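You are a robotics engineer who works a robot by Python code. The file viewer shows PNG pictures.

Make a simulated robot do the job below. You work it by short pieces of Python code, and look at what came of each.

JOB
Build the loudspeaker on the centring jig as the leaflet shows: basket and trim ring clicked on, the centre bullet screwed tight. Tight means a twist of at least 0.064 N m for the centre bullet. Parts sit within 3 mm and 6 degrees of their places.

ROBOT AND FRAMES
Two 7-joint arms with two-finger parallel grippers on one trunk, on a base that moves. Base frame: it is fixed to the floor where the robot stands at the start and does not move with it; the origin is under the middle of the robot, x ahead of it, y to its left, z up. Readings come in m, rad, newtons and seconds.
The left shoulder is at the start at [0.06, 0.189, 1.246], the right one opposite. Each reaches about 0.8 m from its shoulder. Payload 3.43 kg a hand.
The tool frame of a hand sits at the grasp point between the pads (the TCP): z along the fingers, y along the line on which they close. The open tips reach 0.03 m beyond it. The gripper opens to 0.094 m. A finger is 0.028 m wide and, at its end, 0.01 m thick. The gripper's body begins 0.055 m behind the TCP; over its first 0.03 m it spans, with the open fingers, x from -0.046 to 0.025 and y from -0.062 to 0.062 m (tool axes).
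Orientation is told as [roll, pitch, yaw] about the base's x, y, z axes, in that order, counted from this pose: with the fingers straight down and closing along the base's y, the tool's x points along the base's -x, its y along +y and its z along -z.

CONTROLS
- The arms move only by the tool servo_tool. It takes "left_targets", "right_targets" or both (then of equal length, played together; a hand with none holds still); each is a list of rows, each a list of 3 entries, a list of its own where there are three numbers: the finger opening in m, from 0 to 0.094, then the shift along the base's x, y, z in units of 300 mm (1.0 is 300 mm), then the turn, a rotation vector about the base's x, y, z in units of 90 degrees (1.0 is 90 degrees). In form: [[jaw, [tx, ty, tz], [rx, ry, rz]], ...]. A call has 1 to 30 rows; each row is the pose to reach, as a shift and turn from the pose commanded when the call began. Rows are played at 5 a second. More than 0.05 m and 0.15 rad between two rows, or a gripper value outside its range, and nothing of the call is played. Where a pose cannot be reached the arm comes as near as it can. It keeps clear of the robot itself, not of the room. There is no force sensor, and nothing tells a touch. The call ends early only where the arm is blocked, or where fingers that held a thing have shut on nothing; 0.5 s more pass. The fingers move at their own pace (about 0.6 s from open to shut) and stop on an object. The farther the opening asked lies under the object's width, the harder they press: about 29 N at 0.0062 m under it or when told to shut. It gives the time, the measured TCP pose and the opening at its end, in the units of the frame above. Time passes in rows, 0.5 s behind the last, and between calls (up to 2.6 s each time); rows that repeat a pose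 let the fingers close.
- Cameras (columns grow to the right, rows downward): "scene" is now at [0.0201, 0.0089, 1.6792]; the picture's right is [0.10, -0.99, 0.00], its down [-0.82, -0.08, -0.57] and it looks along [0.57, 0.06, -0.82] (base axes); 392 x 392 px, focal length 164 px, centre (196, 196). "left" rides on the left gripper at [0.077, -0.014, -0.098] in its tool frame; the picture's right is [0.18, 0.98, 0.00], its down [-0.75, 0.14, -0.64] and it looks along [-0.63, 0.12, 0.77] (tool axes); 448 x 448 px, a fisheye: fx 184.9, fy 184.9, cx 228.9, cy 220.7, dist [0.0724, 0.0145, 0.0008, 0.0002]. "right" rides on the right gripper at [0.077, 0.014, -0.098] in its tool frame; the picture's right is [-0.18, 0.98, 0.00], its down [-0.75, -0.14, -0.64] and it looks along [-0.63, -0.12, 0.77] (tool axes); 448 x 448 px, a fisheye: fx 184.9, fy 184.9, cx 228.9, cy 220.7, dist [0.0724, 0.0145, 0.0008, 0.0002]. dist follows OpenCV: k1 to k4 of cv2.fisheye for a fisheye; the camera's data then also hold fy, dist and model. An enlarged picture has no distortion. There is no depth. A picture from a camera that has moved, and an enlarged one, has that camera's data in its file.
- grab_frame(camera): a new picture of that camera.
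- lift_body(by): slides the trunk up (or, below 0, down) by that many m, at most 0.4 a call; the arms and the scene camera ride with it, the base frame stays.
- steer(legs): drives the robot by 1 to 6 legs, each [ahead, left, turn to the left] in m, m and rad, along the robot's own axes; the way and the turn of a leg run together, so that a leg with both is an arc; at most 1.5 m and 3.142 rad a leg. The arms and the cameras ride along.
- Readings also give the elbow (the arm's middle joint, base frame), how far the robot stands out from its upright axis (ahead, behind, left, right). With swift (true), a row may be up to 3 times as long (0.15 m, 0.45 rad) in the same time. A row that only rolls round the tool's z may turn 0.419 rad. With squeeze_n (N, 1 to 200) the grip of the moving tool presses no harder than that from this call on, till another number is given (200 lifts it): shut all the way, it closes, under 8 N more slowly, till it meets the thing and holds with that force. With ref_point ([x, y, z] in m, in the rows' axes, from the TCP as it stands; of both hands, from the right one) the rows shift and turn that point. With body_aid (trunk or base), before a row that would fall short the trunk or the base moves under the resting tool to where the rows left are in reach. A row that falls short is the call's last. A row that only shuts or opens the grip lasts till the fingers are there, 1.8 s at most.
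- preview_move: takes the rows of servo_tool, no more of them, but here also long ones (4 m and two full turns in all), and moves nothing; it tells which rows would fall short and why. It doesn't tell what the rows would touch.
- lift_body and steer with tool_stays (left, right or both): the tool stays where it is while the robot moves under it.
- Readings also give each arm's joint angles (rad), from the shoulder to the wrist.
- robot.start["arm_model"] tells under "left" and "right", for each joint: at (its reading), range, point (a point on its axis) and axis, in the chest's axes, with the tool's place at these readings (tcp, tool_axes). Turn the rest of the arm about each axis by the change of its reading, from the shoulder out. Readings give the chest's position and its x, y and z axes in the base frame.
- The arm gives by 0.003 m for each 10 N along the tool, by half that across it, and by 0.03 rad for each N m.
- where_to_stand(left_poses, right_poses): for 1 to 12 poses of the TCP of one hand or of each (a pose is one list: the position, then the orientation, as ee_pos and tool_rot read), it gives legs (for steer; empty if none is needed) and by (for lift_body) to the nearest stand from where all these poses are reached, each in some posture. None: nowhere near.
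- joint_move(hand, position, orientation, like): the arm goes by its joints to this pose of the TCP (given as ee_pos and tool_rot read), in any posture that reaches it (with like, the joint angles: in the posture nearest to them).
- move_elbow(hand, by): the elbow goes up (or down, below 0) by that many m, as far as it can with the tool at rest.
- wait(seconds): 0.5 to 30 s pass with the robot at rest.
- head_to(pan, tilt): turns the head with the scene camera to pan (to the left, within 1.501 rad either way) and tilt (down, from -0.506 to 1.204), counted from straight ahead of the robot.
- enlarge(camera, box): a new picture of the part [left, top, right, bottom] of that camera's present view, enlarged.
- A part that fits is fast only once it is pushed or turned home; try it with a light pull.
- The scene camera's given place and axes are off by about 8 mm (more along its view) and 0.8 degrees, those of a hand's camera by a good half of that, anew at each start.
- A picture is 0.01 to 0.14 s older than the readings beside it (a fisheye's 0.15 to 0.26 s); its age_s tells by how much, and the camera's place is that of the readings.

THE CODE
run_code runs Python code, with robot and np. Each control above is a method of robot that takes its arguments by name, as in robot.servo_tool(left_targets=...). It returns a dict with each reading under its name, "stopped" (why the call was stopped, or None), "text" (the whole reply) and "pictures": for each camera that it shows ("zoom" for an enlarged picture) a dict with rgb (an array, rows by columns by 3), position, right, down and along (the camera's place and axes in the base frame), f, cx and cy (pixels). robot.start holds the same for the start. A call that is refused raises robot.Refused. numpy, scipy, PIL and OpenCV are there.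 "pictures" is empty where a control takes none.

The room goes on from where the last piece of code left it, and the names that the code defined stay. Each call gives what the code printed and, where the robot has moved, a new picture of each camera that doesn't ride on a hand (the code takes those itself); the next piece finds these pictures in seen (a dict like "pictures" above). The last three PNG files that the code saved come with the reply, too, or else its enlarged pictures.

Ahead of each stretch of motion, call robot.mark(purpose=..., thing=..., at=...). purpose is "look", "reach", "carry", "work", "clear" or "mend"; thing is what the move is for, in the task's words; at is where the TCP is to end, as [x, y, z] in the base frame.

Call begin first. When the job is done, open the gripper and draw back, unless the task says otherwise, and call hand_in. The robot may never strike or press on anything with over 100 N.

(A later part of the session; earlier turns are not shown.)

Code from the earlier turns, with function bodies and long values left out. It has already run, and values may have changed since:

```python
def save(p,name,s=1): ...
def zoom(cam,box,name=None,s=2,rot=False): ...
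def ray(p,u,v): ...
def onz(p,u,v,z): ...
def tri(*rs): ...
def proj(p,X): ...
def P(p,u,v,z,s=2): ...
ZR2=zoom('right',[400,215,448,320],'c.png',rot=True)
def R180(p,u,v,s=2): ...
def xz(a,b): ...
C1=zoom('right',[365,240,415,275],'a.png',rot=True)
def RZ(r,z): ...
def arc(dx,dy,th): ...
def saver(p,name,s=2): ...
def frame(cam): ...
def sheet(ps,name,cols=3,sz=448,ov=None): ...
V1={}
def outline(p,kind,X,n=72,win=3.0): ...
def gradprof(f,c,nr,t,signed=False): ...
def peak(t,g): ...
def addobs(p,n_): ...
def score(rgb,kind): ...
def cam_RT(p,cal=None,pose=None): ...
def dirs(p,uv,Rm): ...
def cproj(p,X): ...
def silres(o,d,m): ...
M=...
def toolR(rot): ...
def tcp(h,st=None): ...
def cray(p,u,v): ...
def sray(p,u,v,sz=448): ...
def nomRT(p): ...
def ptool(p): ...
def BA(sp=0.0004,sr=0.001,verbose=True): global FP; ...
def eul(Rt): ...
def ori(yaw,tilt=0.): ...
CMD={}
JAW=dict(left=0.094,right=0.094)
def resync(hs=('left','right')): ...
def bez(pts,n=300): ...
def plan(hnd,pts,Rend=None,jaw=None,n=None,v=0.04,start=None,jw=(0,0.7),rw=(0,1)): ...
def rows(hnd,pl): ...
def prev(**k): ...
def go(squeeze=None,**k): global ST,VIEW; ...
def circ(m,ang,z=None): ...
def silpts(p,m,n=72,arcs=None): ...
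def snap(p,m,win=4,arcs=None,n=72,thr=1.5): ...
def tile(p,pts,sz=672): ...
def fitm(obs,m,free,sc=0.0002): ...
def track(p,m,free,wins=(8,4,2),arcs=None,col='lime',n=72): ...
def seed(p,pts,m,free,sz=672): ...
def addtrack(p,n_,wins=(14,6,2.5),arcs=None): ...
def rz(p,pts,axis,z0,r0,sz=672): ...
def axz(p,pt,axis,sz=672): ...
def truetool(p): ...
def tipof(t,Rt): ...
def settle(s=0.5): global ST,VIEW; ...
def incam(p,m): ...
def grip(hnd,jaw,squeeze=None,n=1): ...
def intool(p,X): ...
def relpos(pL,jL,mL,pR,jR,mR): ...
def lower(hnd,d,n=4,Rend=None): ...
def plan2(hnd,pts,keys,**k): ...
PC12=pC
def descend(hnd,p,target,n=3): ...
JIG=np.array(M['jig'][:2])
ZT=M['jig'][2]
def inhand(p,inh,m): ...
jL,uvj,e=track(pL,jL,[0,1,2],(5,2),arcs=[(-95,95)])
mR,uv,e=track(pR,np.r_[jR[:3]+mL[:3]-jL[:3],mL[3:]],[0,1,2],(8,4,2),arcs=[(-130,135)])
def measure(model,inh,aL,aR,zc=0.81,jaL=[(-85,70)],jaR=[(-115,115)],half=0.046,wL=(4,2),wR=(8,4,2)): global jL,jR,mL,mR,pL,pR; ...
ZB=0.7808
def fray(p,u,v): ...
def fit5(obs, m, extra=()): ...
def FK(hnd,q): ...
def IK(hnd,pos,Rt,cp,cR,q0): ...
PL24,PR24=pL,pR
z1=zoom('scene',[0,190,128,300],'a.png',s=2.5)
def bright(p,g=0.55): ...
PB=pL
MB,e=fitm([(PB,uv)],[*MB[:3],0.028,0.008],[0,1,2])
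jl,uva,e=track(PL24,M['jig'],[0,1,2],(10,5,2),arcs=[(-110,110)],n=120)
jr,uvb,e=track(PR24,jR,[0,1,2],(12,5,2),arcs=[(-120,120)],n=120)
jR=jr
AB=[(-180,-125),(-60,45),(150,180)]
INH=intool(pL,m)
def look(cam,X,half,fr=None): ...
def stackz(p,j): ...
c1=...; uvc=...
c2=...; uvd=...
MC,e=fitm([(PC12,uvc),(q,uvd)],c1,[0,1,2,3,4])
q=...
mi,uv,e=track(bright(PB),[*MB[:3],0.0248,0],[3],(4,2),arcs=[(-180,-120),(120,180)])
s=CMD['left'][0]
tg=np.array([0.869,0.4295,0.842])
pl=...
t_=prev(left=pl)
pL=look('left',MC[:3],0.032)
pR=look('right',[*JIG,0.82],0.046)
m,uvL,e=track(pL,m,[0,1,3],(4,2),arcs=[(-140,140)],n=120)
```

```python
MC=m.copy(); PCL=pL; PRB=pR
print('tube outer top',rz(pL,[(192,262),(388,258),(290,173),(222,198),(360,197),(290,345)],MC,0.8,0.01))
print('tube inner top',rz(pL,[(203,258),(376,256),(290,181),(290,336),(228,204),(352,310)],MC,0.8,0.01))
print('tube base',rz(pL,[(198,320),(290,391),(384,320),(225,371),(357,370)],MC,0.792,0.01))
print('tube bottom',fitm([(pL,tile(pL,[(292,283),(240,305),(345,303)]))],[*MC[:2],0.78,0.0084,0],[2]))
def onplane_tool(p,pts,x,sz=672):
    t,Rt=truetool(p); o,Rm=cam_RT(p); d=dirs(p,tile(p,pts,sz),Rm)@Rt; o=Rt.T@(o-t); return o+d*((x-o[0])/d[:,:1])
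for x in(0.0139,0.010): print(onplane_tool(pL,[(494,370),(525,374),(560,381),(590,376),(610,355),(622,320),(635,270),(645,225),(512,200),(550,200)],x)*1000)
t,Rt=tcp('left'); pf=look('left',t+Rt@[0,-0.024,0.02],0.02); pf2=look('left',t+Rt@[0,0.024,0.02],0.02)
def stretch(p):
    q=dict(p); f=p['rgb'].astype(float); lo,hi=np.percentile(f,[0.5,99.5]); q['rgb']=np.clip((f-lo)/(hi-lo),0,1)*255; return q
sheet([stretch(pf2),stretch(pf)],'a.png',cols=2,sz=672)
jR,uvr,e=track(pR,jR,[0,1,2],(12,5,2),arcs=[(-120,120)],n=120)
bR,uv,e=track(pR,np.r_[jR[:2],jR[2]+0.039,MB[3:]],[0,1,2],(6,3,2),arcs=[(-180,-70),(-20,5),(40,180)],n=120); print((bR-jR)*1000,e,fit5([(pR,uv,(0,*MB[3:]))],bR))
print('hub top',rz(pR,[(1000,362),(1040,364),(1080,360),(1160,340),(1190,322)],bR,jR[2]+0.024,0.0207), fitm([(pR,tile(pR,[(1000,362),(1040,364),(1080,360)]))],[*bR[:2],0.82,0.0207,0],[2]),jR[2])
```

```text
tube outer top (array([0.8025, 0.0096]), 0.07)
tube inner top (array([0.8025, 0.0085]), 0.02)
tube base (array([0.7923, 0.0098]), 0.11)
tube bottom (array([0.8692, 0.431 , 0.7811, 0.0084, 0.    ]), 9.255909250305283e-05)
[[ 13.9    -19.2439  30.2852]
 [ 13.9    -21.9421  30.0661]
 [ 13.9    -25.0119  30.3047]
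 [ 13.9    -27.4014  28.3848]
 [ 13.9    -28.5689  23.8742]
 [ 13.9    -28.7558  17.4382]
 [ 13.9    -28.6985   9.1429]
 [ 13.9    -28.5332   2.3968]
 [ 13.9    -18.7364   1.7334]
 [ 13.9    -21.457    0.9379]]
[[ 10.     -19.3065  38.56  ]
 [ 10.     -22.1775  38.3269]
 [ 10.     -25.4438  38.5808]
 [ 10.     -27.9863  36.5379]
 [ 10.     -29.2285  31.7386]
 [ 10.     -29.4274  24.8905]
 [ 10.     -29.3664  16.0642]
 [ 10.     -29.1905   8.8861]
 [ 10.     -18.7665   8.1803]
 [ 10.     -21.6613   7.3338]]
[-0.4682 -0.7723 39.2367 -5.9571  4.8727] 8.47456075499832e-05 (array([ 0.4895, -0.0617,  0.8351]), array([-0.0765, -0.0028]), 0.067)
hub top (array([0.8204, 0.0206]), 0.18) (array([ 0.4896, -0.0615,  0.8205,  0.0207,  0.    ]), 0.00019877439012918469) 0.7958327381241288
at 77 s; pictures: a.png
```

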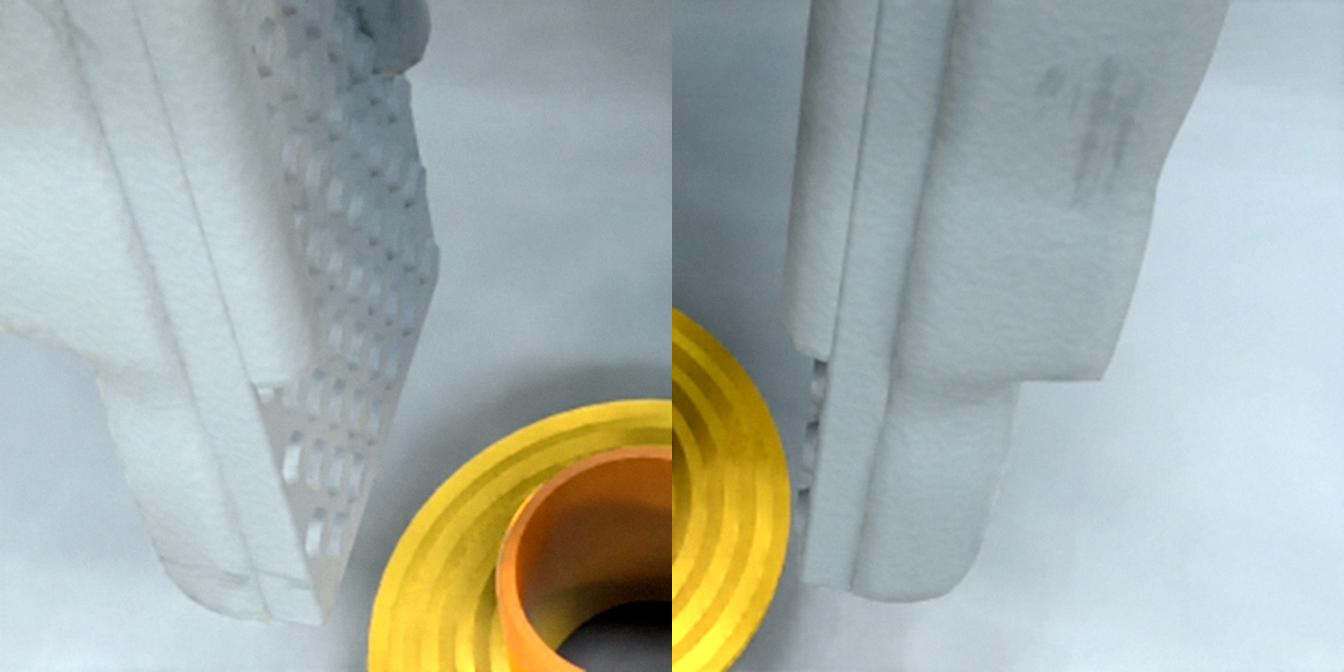

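```python
pl=descend('left',pL,[MC[0],MC[1],0.8025-0.0034])
robot.mark(purpose='reach',thing='voice coil',at=list(pl[-1][1]))
go(left=pl); settle()
pL=look('left',MC[:3],0.032)
m,uvL,e=track(pL,MC,[0,1],(14,6),arcs=[(-130,60)]); pL['ov']=[]; m,uvL,e=track(pL,m,[0,1,2],(5,3,2),arcs=[(-140,140)],n=120); print(m,e,intool(pL,m))
mt_,uvT,e=track(pL,np.r_[m[:2],m[2]+0.0099,0.0085,0],[0,1,2],(3,2),n=72); print(mt_,e,intool(pL,mt_))
sheet([pL],'a.png',cols=1,sz=672)
```

```text
d mm [ -1.3   1.9 -12.6]
left cmd [0.8677 0.4314 0.8294] err mm [0.4 1.5 0.6] [-0.   0.3  0.2] mrad [-4. -1. -1.] [-5. -0.  1.] gap 0.0357
  q [0.599, 1.274, 0.497, 0.749, 0.007, 0.618, -0.075]
t 77.6 stopped None chest [0.2364, 0.2649, 1.2545]
left err [ 0.7 -0.5  0.1] [-4. -1. -1.] gap 0.0357
right err [1.5 1.1 1. ] [0. 1. 2.] gap 0.0941
[0.87   0.4306 0.7922 0.0195 0.0015] 2.5933829807513187e-05 [-0.0011  0.0004  0.0369]
[0.8705 0.4307 0.8012 0.0085 0.    ] 1.5481549292765268e-05 [-0.0016  0.0004  0.0279]
at 78 s; pictures: scene, a.png
```

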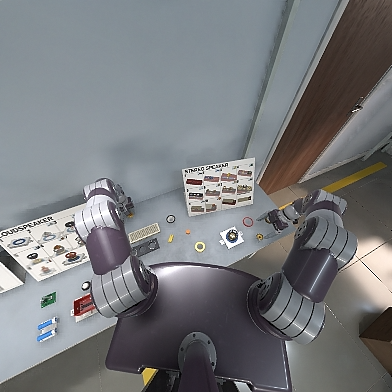

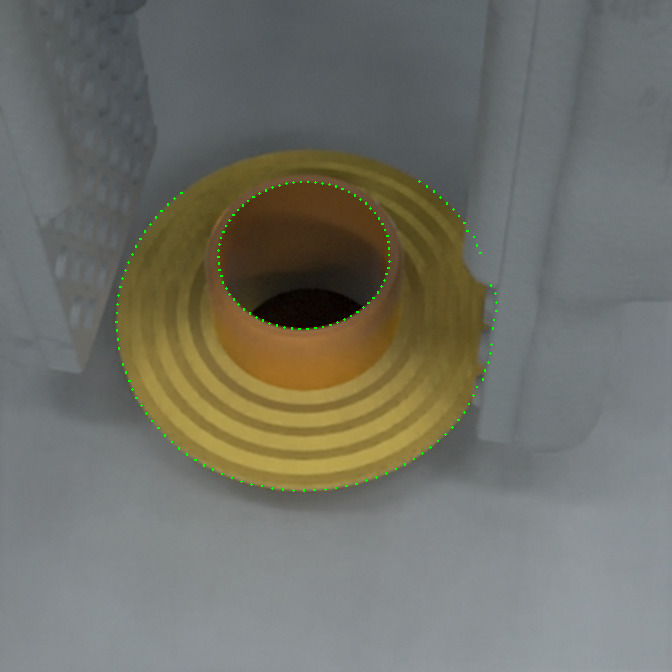

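```python
s,Rs=CMD['left']; tg=s+[0.0012,0.0003,-0.0005]
robot.mark(purpose='reach',thing='voice coil',at=list(tg))
go(left=[(0.030,tg,Rs),(0.026,tg,Rs),(0.0,tg,Rs)]); settle()
pL=look('left',MC[:3],0.032)
ma,uvL,e=track(pL,m,[0,1],(6,3,2),arcs=[(-45,20),(170,180),(-180,-160)],n=180); print(ma,e,intool(pL,ma))
mb,uvT,e=track(pL,np.r_[ma[:2],ma[2]+0.0099,0.00845,0],[0,1,2],(3,2),arcs=[(-180,30),(160,180)],n=90); print(mb,e,intool(pL,mb))
c,tl_,e=fit5([(pL,uvL,(-0.0099,0.0195,0.0015)),(pL,uvT,(0,0.00845,0))],mb); print(intool(pL,c),tl_,e)
sheet([pL],'a.png',cols=1,sz=672)
```

```text
left cmd [0.8689 0.4317 0.8289] err mm [ 1.7 -0.2 -0.8] [ 0.1 -0.2  0.1] mrad [-3.  1. -1.] [-4.  1.  0.] gap 0.0183
  q [0.597, 1.285, 0.489, 0.74, 0.005, 0.628, -0.073]
t 79.0 stopped None chest [0.2364, 0.265, 1.2545]
left err [ 1.7 -0.2 -0.8] [-3.  1. -1.] gap 0.0183
right err [1.4 1.1 1.1] [0. 1. 2.] gap 0.0941
[0.8702 0.4301 0.7922 0.0195 0.0015] 0.0001614827526591027 [-0.0012 -0.0012  0.037 ]
[0.868  0.4297 0.8057 0.0084 0.    ] 0.0001439529893633787 [ 0.001  -0.0017  0.0234]
[-0.0007 -0.0012  0.0263] [-0.9105 -0.7271] 0.152
at 80 s; pictures: scene, a.png
```

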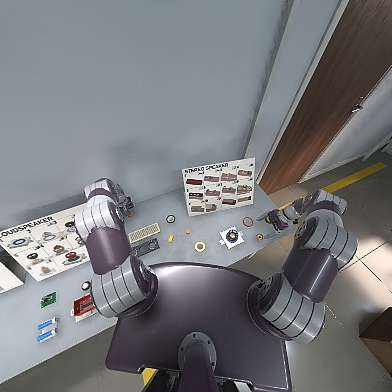

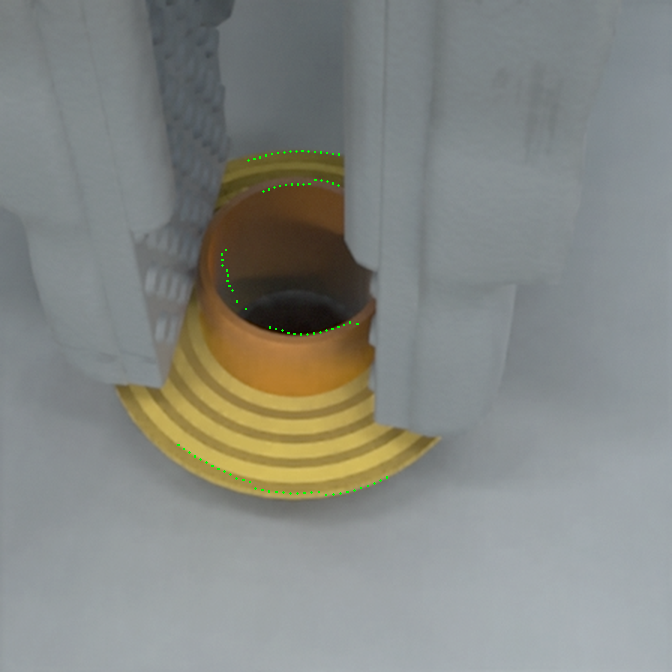

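```python
pL['ov']=[]
ma=seed(pL,[(116,388),(160,450),(220,487),(290,499),(370,486),(438,439),(300,151),(230,163)],m,[0,1,2])
AC=[(-65,45),(170,180),(-180,-158)]
ma,uvL,e=track(pL,ma,[0,1,2],(2,1.5),arcs=AC,n=180); print(ma,e,intool(pL,ma))
mb=seed(pL,[(210,260),(240,203),(300,184),(235,312),(296,335),(355,318)],np.r_[ma[:2],ma[2]+0.0099,0.00845,0],[0,1,2])
mb,uvT,e=track(pL,mb,[0,1,2],(2,1.5),arcs=[(-180,45),(150,180)],n=90); print(mb,e,intool(pL,mb))
c,tl_,e=fit5([(pL,uvL,(-0.0099,0.0195,0.0015)),(pL,uvT,(0,0.00845,0))],mb); print(intool(pL,c),tl_,e)
sheet([pL],'a.png',cols=1,sz=672)
```

```text
[0.8683 0.4314 0.7947 0.0195 0.0015] 1.7363112679079015e-05 [0.0007 0.     0.0345]
[0.8682 0.4312 0.8046 0.0084 0.    ] 4.797628894185994e-05 [ 0.0009 -0.0002  0.0245]
[ 0.0007 -0.0001  0.0249] [1.5883 0.0322] 0.021
at 80 s; pictures: a.png
```

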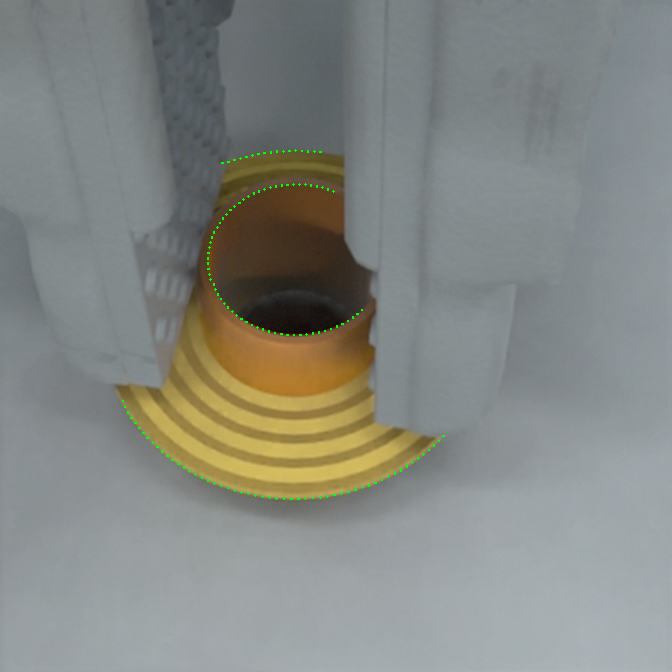

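```python
INH=intool(pL,ma); ERR=np.array([0.0003,-0.0008,-0.0003])
Rj=ori(-15,0); tg=np.array([JIG[0]-0.0004,JIG[1]-0.0002,ZT+0.046])-Rj@INH-ERR
s=CMD['left'][0]
pl=plan('left',[s+[0,-0.003,0.06],[0.85,0.36,0.89],[0.70,0.28,0.91],[0.53,0.01,0.93],tg+[0,0,0.06],tg],Rj,n=20)
print(np.array([x[1] for x in pl])[[0,1,2,3,4,5,-4,-3,-2,-1]])
t_=prev(left=pl); print(t_); assert t_.startswith('every')
robot.mark(purpose='carry',thing='voice coil',at=list(tg))
go(left=pl); settle()
X=measure(MC,INH,AC,[(-120,125)],zc=0.825,jaL=[(-95,85)],wL=(2,1.5),wR=(6,3,2))
```

```text
[[ 0.8679  0.4285  0.8448]
 [ 0.8617  0.4168  0.8617]
 [ 0.8481  0.3977  0.8739]
 [ 0.8295  0.3748  0.8824]
 [ 0.8075  0.3493  0.889 ]
 [ 0.7831  0.3215  0.8945]
 [ 0.5153 -0.0225  0.915 ]
 [ 0.5018 -0.0441  0.9077]
 [ 0.4936 -0.058   0.8939]
 [ 0.4919 -0.0611  0.8781]]
every row is in reach
left cmd [ 0.4919 -0.0611  0.8781] err mm [-0.8  0.6 -0.3] [ 1.1 -0.7  1.3] mrad [-1.  2.  4.] [-1.  5.  1.] gap 0.0183
  q [-0.805, 1.018, 0.607, 0.929, 0.009, 0.585, 1.065]
t 84.6 stopped None chest [0.2349, 0.2648, 1.2491]
left err [-0.7  0.4 -0.3] [-1.  2.  4.] gap 0.0183
right err [ 1.7 -0.8 -0.2] [ 2. -1.  1.] gap 0.0941
in hand [0.0008 0.     0.0344]
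fit mm [0.026 0.048 0.045 0.212]
left ref [ 0.4925 -0.0612  0.7987] single view rel mm [-0.51 -0.52 46.28]
right ref [ 0.4912 -0.0613  0.7971] single view rel mm [ 0.72  2.29 44.66]
triangulated rel mm [-0.12 -0.51 45.4 ] miss [0.09 0.09]
at 85 s; pictures: scene, a.png
```

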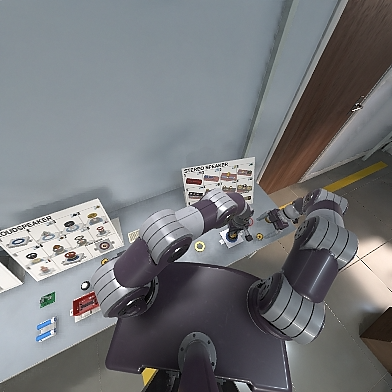

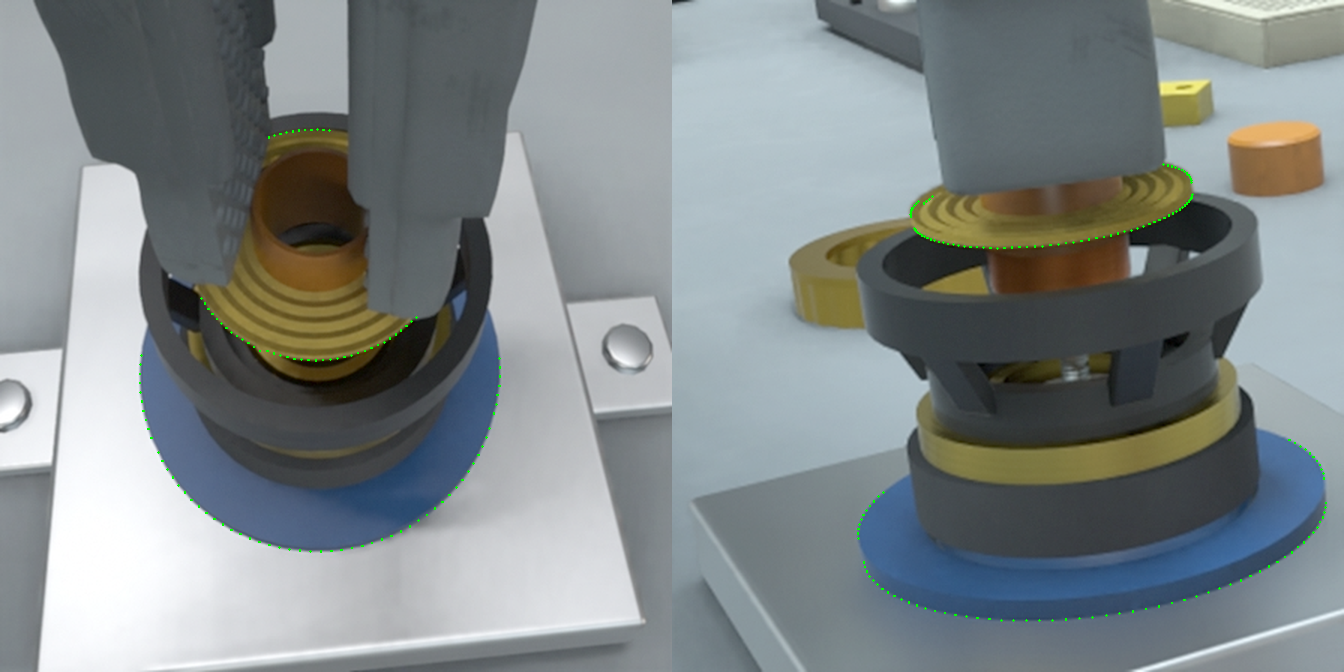

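```python
bL,uv,e1=track(pL,np.r_[jL[:2],jL[2]+0.0392,MB[3:]],[0,1,2],(6,3,2),arcs=[(-105,105),(170,180),(-180,-165)],n=120,col='red')
bR,uv,e2=track(pR,np.r_[jR[:2],jR[2]+0.0392,MB[3:]],[0,1,2],(6,3,2),arcs=[(-125,-70),(-20,5),(40,130)],n=120,col='red'); print(e1,e2)
BREL=relpos(pL,jL,bL,pR,jR,bR)
def relray(p,j,pt,sz=672):
    o,Rm=cam_RT(p); return o-j[:3],dirs(p,tile(p,[pt],sz),Rm)[0]
STUD,e=tri(relray(PL24,jl,(322,249)),relray(PR24,jr,(1055,222))); print('stud',STUD*1000,e)
print('stud now',axz(pR,(1075,366),jR[:3]+STUD))
# near finger: corners on the plane of its back / its pad
Rt=CMD['left'][1]; c=jR[:3]+X
for pt,yy in (((943,180),-0.018),((1166,157),-0.018),((1060,183),-0.016),((960,193),-0.016),((1150,173),-0.016),((929,50),-0.018),((1156,50),-0.018)):
    o,d=relray(pR,c,pt); o=Rt.T@o; d=Rt.T@d; print(pt,((o+d*(yy-o[1])/d[1])*1000).round(1))
uvR=snap(pR,mR,2.5,[(-120,125)],120); print(fit5([(pR,uvR,(0,0.0195,0.0012))],mR))
sheet([pL,pR],'a.png',cols=2,sz=672)
```

```text
5.3222524015583e-05 6.496218403058071e-05
left ref [ 0.4925 -0.0612  0.7987] single view rel mm [-0.26 -0.25 39.08]
right ref [ 0.4912 -0.0613  0.7971] single view rel mm [-0.48 -0.92 39.25]
triangulated rel mm [-0.26 -0.25 39.07] miss [0. 0.]
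stud [ 0.0676 -0.2952 21.7161] [6.0639308407869846e-05, 6.063930840785817e-05]
stud now (np.float64(0.8177113332072506), array(0.0001))
(943, 180) [ 14.8 -18.   -8.5]
(1166, 157) [-14.1 -18.   -7.6]
(1060, 183) [ -0.1 -16.   -5.6]
(960, 193) [ 12.9 -16.   -6.1]
(1150, 173) [-12.  -16.   -5.3]
(929, 50) [ 14.3 -18.  -25.2]
(1156, 50) [-14.3 -18.  -21.6]
(array([ 0.4909, -0.0617,  0.8426]), array([ 1.6521, -0.3928]), 0.04)
at 85 s; pictures: a.png
```

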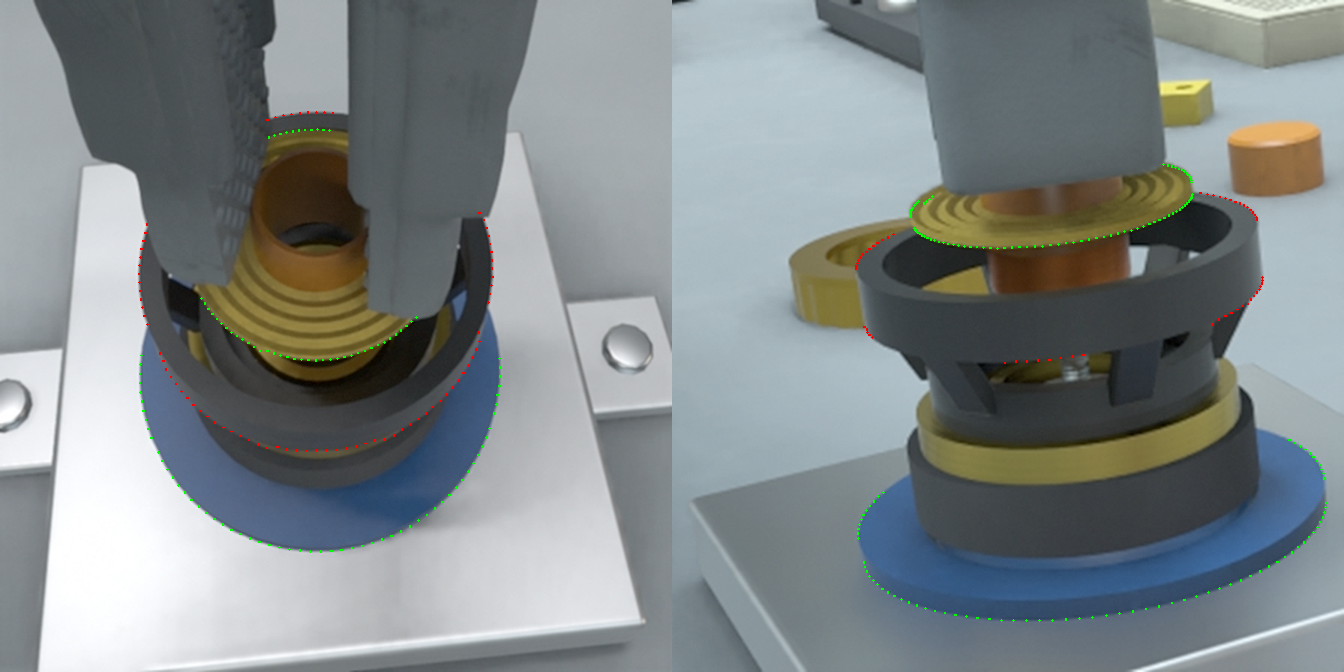

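```python
pl=lower('left',[0.0,0.00015,-0.0159],n=5)
robot.mark(purpose='carry',thing='voice coil',at=list(pl[-1][1]))
go(left=pl); settle()
def refs(zc=0.825,half=0.046,jaL=[(-85,70)],baL=[(-80,60),(170,180),(-180,-165)]):
    global pL,pR,jL,jR,bL,bR
    pL=look('left',[*JIG,zc],half+0.003); pR=look('right',[*JIG,zc],half)
    jL,uvj,e=track(pL,M['jig'],[0,1],(14,6),arcs=jaL);pL['ov']=[]; jL,uvj,e1=track(pL,jL,[0,1,2],(5,2),arcs=jaL,n=120)
    jR,uvr,e3=track(pR,jR,[0,1,2],(12,5,2),arcs=[(-115,115)],n=120)
    bL,uv,e2=track(pL,np.r_[jL[:2],jL[2]+0.0392,MB[3:]],[0,1,2],(6,3,2),arcs=baL,n=120,col='red')
    bR,uv,e4=track(pR,np.r_[jR[:2],jR[2]+0.0392,MB[3:]],[0,1,2],(6,3,2),arcs=[(-125,-70),(-20,5),(40,130)],n=120,col='red'); print(np.round(np.array([e1,e2,e3,e4])*1000,3))
    print('basket'); return relpos(pL,jL,bL,pR,jR,bR)
B=refs()
mL,uv,e=track(pL,inhand(pL,INH,MC),[0,1,2],(2,1.5),arcs=[(170,180),(-180,-158)],n=120)
print('coil by hand pose, against the basket',(inhand(pL,INH,MC)[:3]-bL[:3]+B)*1000)
sheet([pL,pR],'a.png',cols=2,sz=672)
```

```text
left cmd [ 0.4919 -0.0609  0.8622] err mm [ 0.4 -0.2 -0.1] [-0.7 -0.2  0.6] mrad [-1.  2.  4.] [-1.  6.  1.] gap 0.0183
  q [-0.803, 1.073, 0.595, 0.894, 0.009, 0.576, 1.065]
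t 86.4 stopped None chest [0.2349, 0.2647, 1.2491]
left err [ 0.3 -0.1 -0. ] [-1.  2.  4.] gap 0.0183
right err [ 1.7 -0.8 -0.1] [ 2. -1.  1.] gap 0.0941
[0.023 0.033 0.046 0.062]
basket
left ref [ 0.49   -0.0604  0.7983] single view rel mm [-0.34 -0.28 39.28]
right ref [ 0.4912 -0.0613  0.7971] single view rel mm [-0.38 -0.67 39.21]
triangulated rel mm [-0.24 -0.28 39.11] miss [0.01 0.01]
coil by hand pose, against the basket [ 0.3806 -0.5194 30.0067]
at 87 s; pictures: scene, a.png
```

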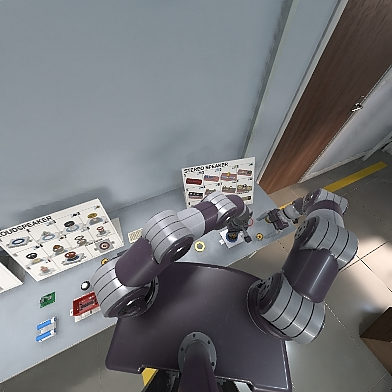

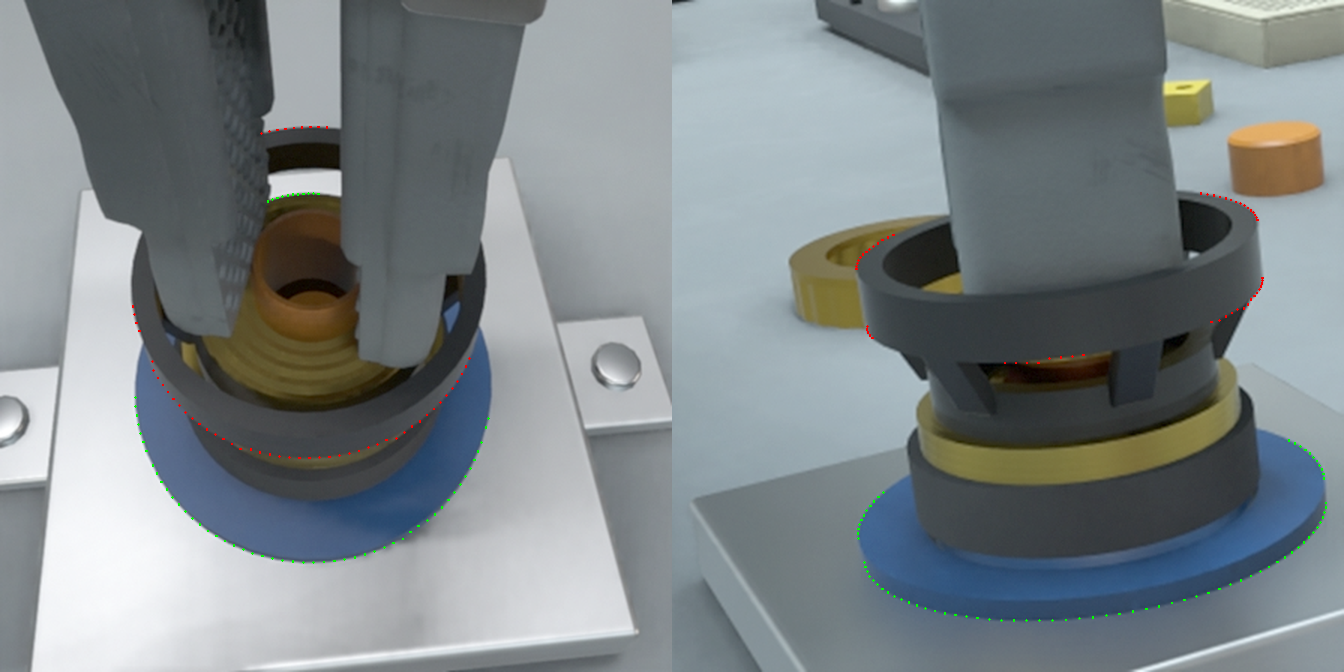

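```python
def fingerx(p,c,yy,zs,Rt=None,hw=0.0142):
    Rt=CMD['left'][1] if Rt is None else Rt; f=p['rgb'].astype(float); o,Rm=cam_RT(p); out=[]
    for sx in(1,-1):
        xs=[]
        for z in zs:
            a=cproj(p,c+Rt@[sx*hw,yy,-z])[0]; b=cproj(p,c+Rt@[sx*hw+0.001,yy,-z])[0]; k=np.linalg.norm(b-a); t=np.arange(-2.2*k,2.2*k,.1)
            g=gradprof(f,a-.5,(b-a)/k,t); xs.append(sx*hw*1000+t[np.argmax(g)]/k)
        out.append(np.median(xs))
    return np.round(out,2),round(float(np.mean(out)),2)
print(fingerx(pR,jR[:3]+[STUD[0],STUD[1],0],-0.018,np.arange(0.050,0.060,0.001)))
```

```text
(array([ 14.71, -14.66]), 0.03)
at 87 s; pictures: none, as the robot has not moved
```

```python
robot.mark(purpose='clear',thing='voice coil',at=list(CMD['left'][0]))
grip('left',0.0207); settle()
B=refs(); sheet([pL,pR],'a.png',cols=2,sz=672)
```

```text
left cmd [ 0.4919 -0.0609  0.8622] err mm [-0.3 -0.3  1. ] [-0.2 -1.3 -1.4] mrad [-3. -3.  3.] [-3. -3.  1.] gap 0.0194
  q [-0.806, 1.07, 0.599, 0.897, -0.003, 0.571, 1.079]
t 87.8 stopped None chest [0.2348, 0.2647, 1.2491]
left err [-0.3 -0.3  1. ] [-3. -3.  3.] gap 0.0194
right err [ 1.7 -0.8 -0.1] [ 2. -1.  1.] gap 0.0941
[0.025 0.031 0.046 0.077]
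basket
left ref [ 0.4911 -0.0615  0.7962] single view rel mm [-0.75 -0.67 39.32]
right ref [ 0.4911 -0.0613  0.7971] single view rel mm [-0.86 -1.4  39.27]
triangulated rel mm [-0.61 -0.67 39.07] miss [0.01 0.01]
at 88 s; pictures: scene, a.png
```

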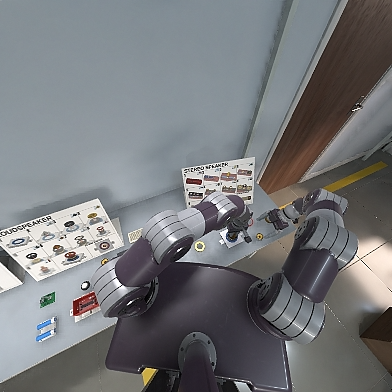

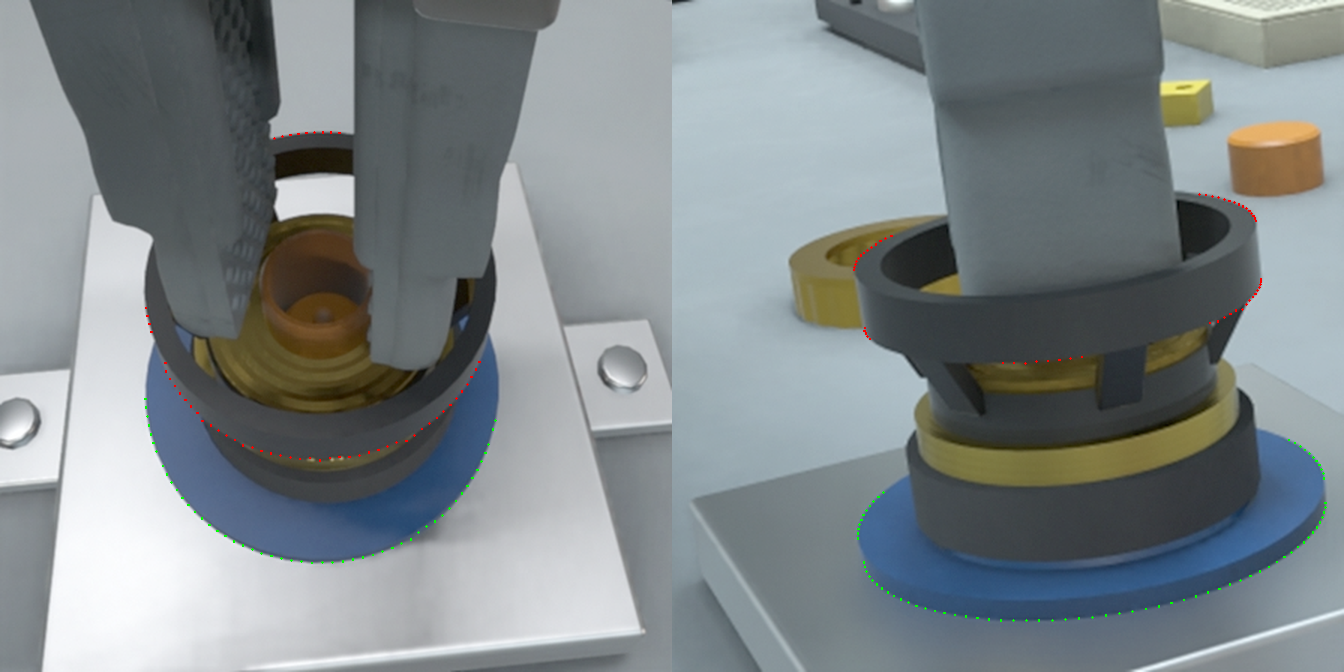

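```python
s,Rs=CMD['left']
robot.mark(purpose='clear',thing='voice coil',at=list(s+[0,0,0.0027]))
pl=[(0.0176,s,Rs)]; JAW['left']=0.0176
pl+=plan('left',[s+[0,0,0.0027]],n=2)
PRs,PLs=pR,pL
go(left=pl); settle()
B=refs(); sheet([PLs,PRs,pL,pR],'a.png',cols=2,sz=672)
```

```text
left cmd [ 0.4919 -0.0609  0.8649] err mm [0.5 0.2 0.5] [ 0.2 -1.   0.1] mrad [-3. -3.  3.] [-2. -3.  2.] gap 0.0194
  q [-0.806, 1.059, 0.6, 0.902, -0.005, 0.572, 1.079]
t 89.2 stopped None chest [0.2349, 0.2647, 1.2491]
left err [0.4 0.4 0.1] [-3. -3.  3.] gap 0.0194
right err [ 1.8 -0.8 -0.2] [ 2. -1.  1.] gap 0.0941
[0.022 0.031 0.045 0.075]
basket
left ref [ 0.4912 -0.0609  0.7975] single view rel mm [-0.67 -0.71 39.29]
right ref [ 0.4912 -0.0614  0.7971] single view rel mm [-0.73 -1.25 39.23]
triangulated rel mm [-0.55 -0.71 39.08] miss [0. 0.]
at 90 s; pictures: scene, a.png
```

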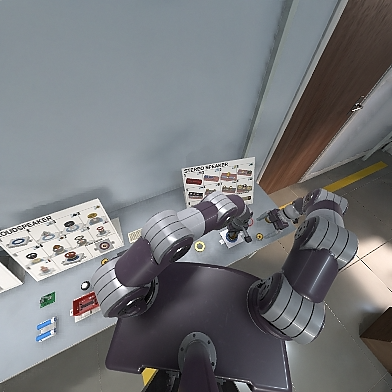

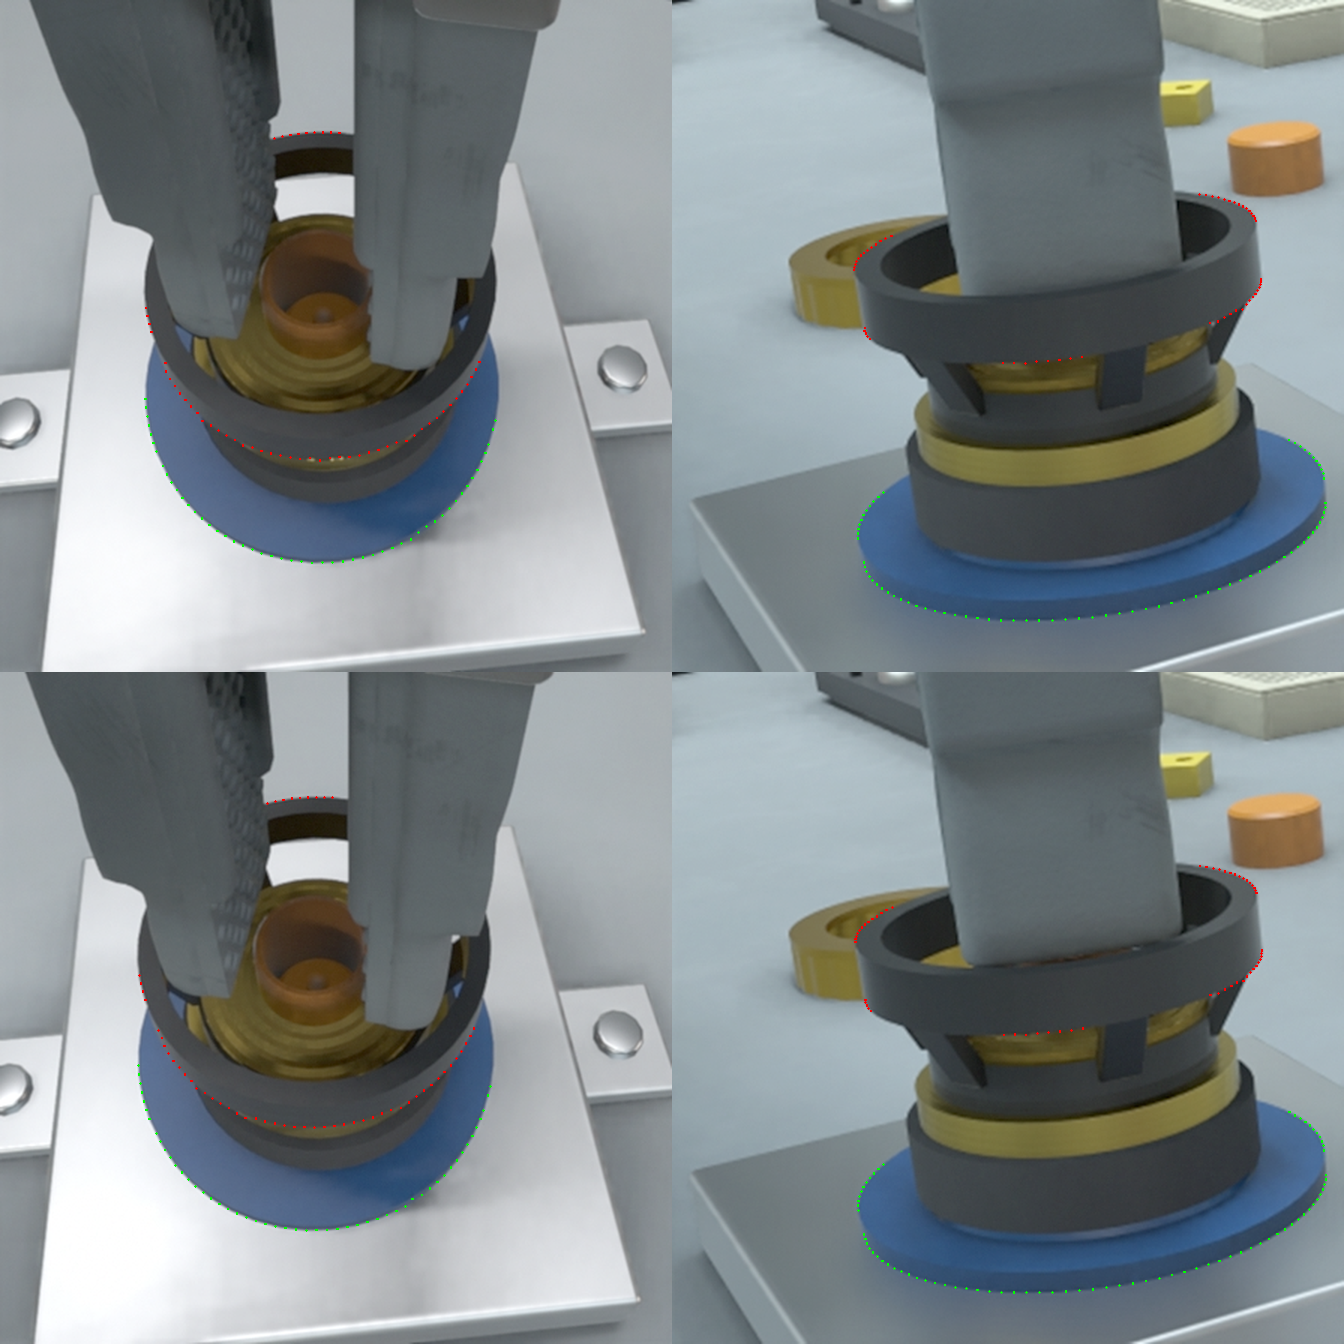

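```python
s=CMD['left'][0]; tg=np.array([0.740,0.2145,0.834])
pl=plan('left',[s+[0,0,0.06],[0.52,0.0,0.91],[0.64,0.20,0.90],tg+[0,0,0.05],tg],ori(0),jaw=0.070,n=15,jw=(0.15,1))
print(np.array([x[1] for x in pl]))
t_=prev(left=pl); print(t_); assert t_.startswith('every')
robot.mark(purpose='reach',thing='cone',at=list(tg))
go(left=[(0.0176,s+[0,0,0.005],CMD['left'][1])]+pl); settle()
pL=look('left',M['cone'][:3],0.04); pR=look('right',[*JIG,0.82],0.046); pR2=look('right',M['cone'][:3],0.04); pS=look('scene',[*JIG,0.83],0.06)
sheet([pL,pR,pR2,pS],'a.png',cols=2,sz=672)
```

```text
[[ 0.4928 -0.059   0.8791]
 [ 0.4988 -0.0476  0.8942]
 [ 0.5106 -0.0269  0.9022]
 [ 0.5259 -0.0021  0.9054]
 [ 0.5438  0.0249  0.9059]
 [ 0.5638  0.0532  0.9048]
 [ 0.5857  0.0817  0.9024]
 [ 0.609   0.1096  0.899 ]
 [ 0.6331  0.136   0.8946]
 [ 0.6575  0.16    0.8891]
 [ 0.6815  0.1807  0.8823]
 [ 0.7041  0.1971  0.8736]
 [ 0.7236  0.2084  0.8623]
 [ 0.7366  0.2136  0.8479]
 [ 0.74    0.2145  0.834 ]]
every row is in reach
left cmd [0.74   0.2145 0.834 ] err mm [ 0.3 -1.2 -0.7] [-0.9 -0.1  0.1] mrad [ 1.  3. -3.] [ 2.  5. -4.] gap 0.07
  q [0.054, 0.951, 0.768, 1.086, 0.003, 0.339, 0.468]
t 93.5 stopped None chest [0.2359, 0.2642, 1.2495]
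left err [ 0.5 -1.3 -0.7] [ 1.  3. -3.] gap 0.07
right err [ 1.9 -0.5 -0. ] [-0. -1.  1.] gap 0.0941
at 94 s; pictures: scene, a.png
```

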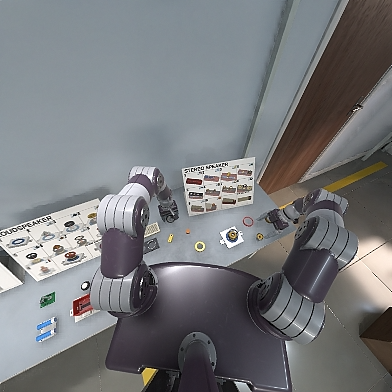

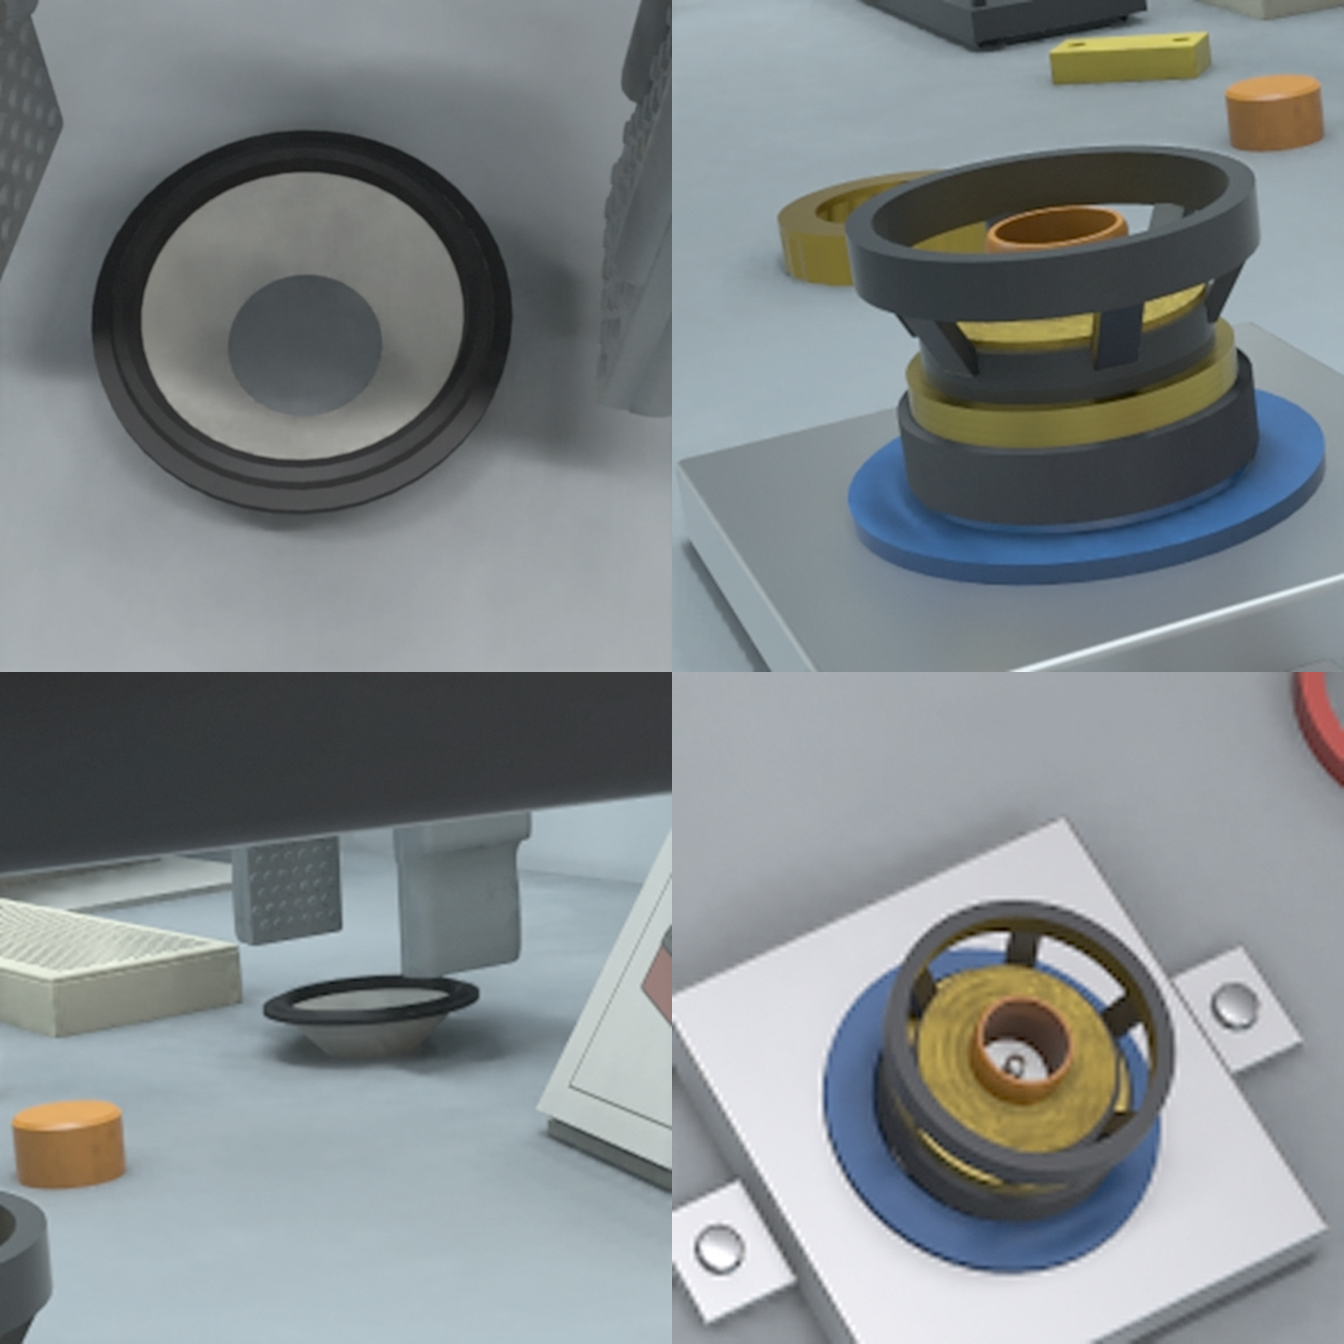

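```python
PRC=pR
mw,uvw,e=track(pL,M['cone'],[0,1,2],(12,5,2),n=120); print('white',mw,e)
mf=seed(pL,[(92,325),(512,315),(302,130),(302,514),(150,188),(455,186),(150,458),(452,452)],np.r_[mw[:3],0.027,0.001],[2,3,4]); mf,uvf,e=track(pL,mf,[2,3,4],(3,2),n=120); print('flange',mf,e)
mh=seed(pL,[(228,345),(382,345),(305,274),(305,416)],np.r_[mw[:2],0.781,0.0105,0],[2,3]); mh,uvh,e=track(pL,mh,[2,3],(3,2)); print('hole',mh,e)
m2=seed(pR2,[(264,1013),(480,992),(370,976),(440,977),(370,1023),(300,1025),(450,1011),(300,989)],mf,[0,2]); m2,uv,e=track(pR2,m2,[0,2,3,4],(2,2)); print('side',m2,e)
t,Rt=truetool(pL); print('tips',tipof(t,Rt),intool(pL,mf))
# fingertip height in the side view
for pt,sg in(((250,945),1),((342,931),1)):
    o,Rm=cam_RT(pR2); d=dirs(pR2,tile(pR2,[pt]),Rm)[0]; yy=t[1]+0.036; print(o+d*(yy-o[1])/d[1])
sheet([pL,pR2],'a.png',cols=2,sz=672)
```

```text
white [0.7379 0.2152 0.7924 0.0209 0.    ] 5.8776027898721495e-05
flange [0.7379 0.2152 0.7939 0.0272 0.0015] 1.9341174005449782e-05
hole [0.7379 0.2152 0.7815 0.0106 0.    ] 1.9565254274504264e-05
side [0.7393 0.2152 0.7935 0.027  0.0021] 0.00026875787625126567
tips [0.7391 0.2143 0.8041] [0.0012 0.0009 0.0402]
[0.725  0.2503 0.8052]
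[0.7532 0.2503 0.8046]
at 94 s; pictures: a.png
```

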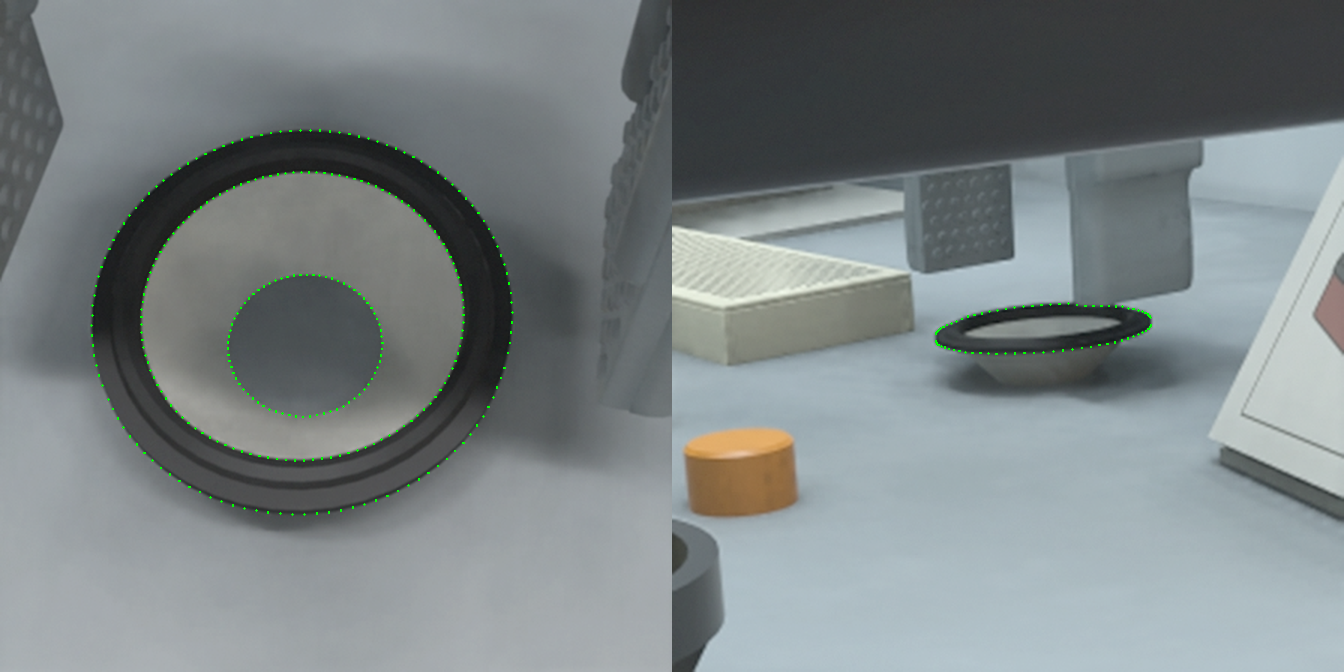

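```python
MF=mf.copy()
pl=descend('left',pL,[mf[0],mf[1],mf[2]-0.0032])
robot.mark(purpose='reach',thing='cone',at=list(pl[-1][1]))
go(left=pl); settle()
pL=look('left',mf[:3],0.04); pR2=look('right',mf[:3],0.04)
m,uv,e=track(pL,mw,[0,1,2],(12,5,2),n=120); m,uv,e=track(pL,np.r_[m[:2],m[2]+0.0015,MF[3:]],[0,1,2],(3,2),n=120); print(m,e,intool(pL,m))
sheet([pL,pR2],'a.png',cols=2,sz=672)
```

```text
d mm [ -1.2   0.9 -13.4]
left cmd [0.7388 0.2154 0.8206] err mm [-1.2 -1.4 -0.8] [-0.1 -0.9 -0.1] mrad [ 1.  3. -3.] [ 1.  5. -4.] gap 0.07
  q [0.054, 0.997, 0.764, 1.058, 0.003, 0.325, 0.468]
t 95.1 stopped None chest [0.2361, 0.2642, 1.2495]
left err [-0.8 -1.2 -0.3] [ 1.  3. -3.] gap 0.07
right err [ 1.9 -0.5 -0. ] [-0. -1.  1.] gap 0.0941
[0.7389 0.2131 0.793  0.0272 0.0015] 2.0066213989202233e-05 [-0.     -0.0003  0.0271]
at 96 s; pictures: scene, a.png
```

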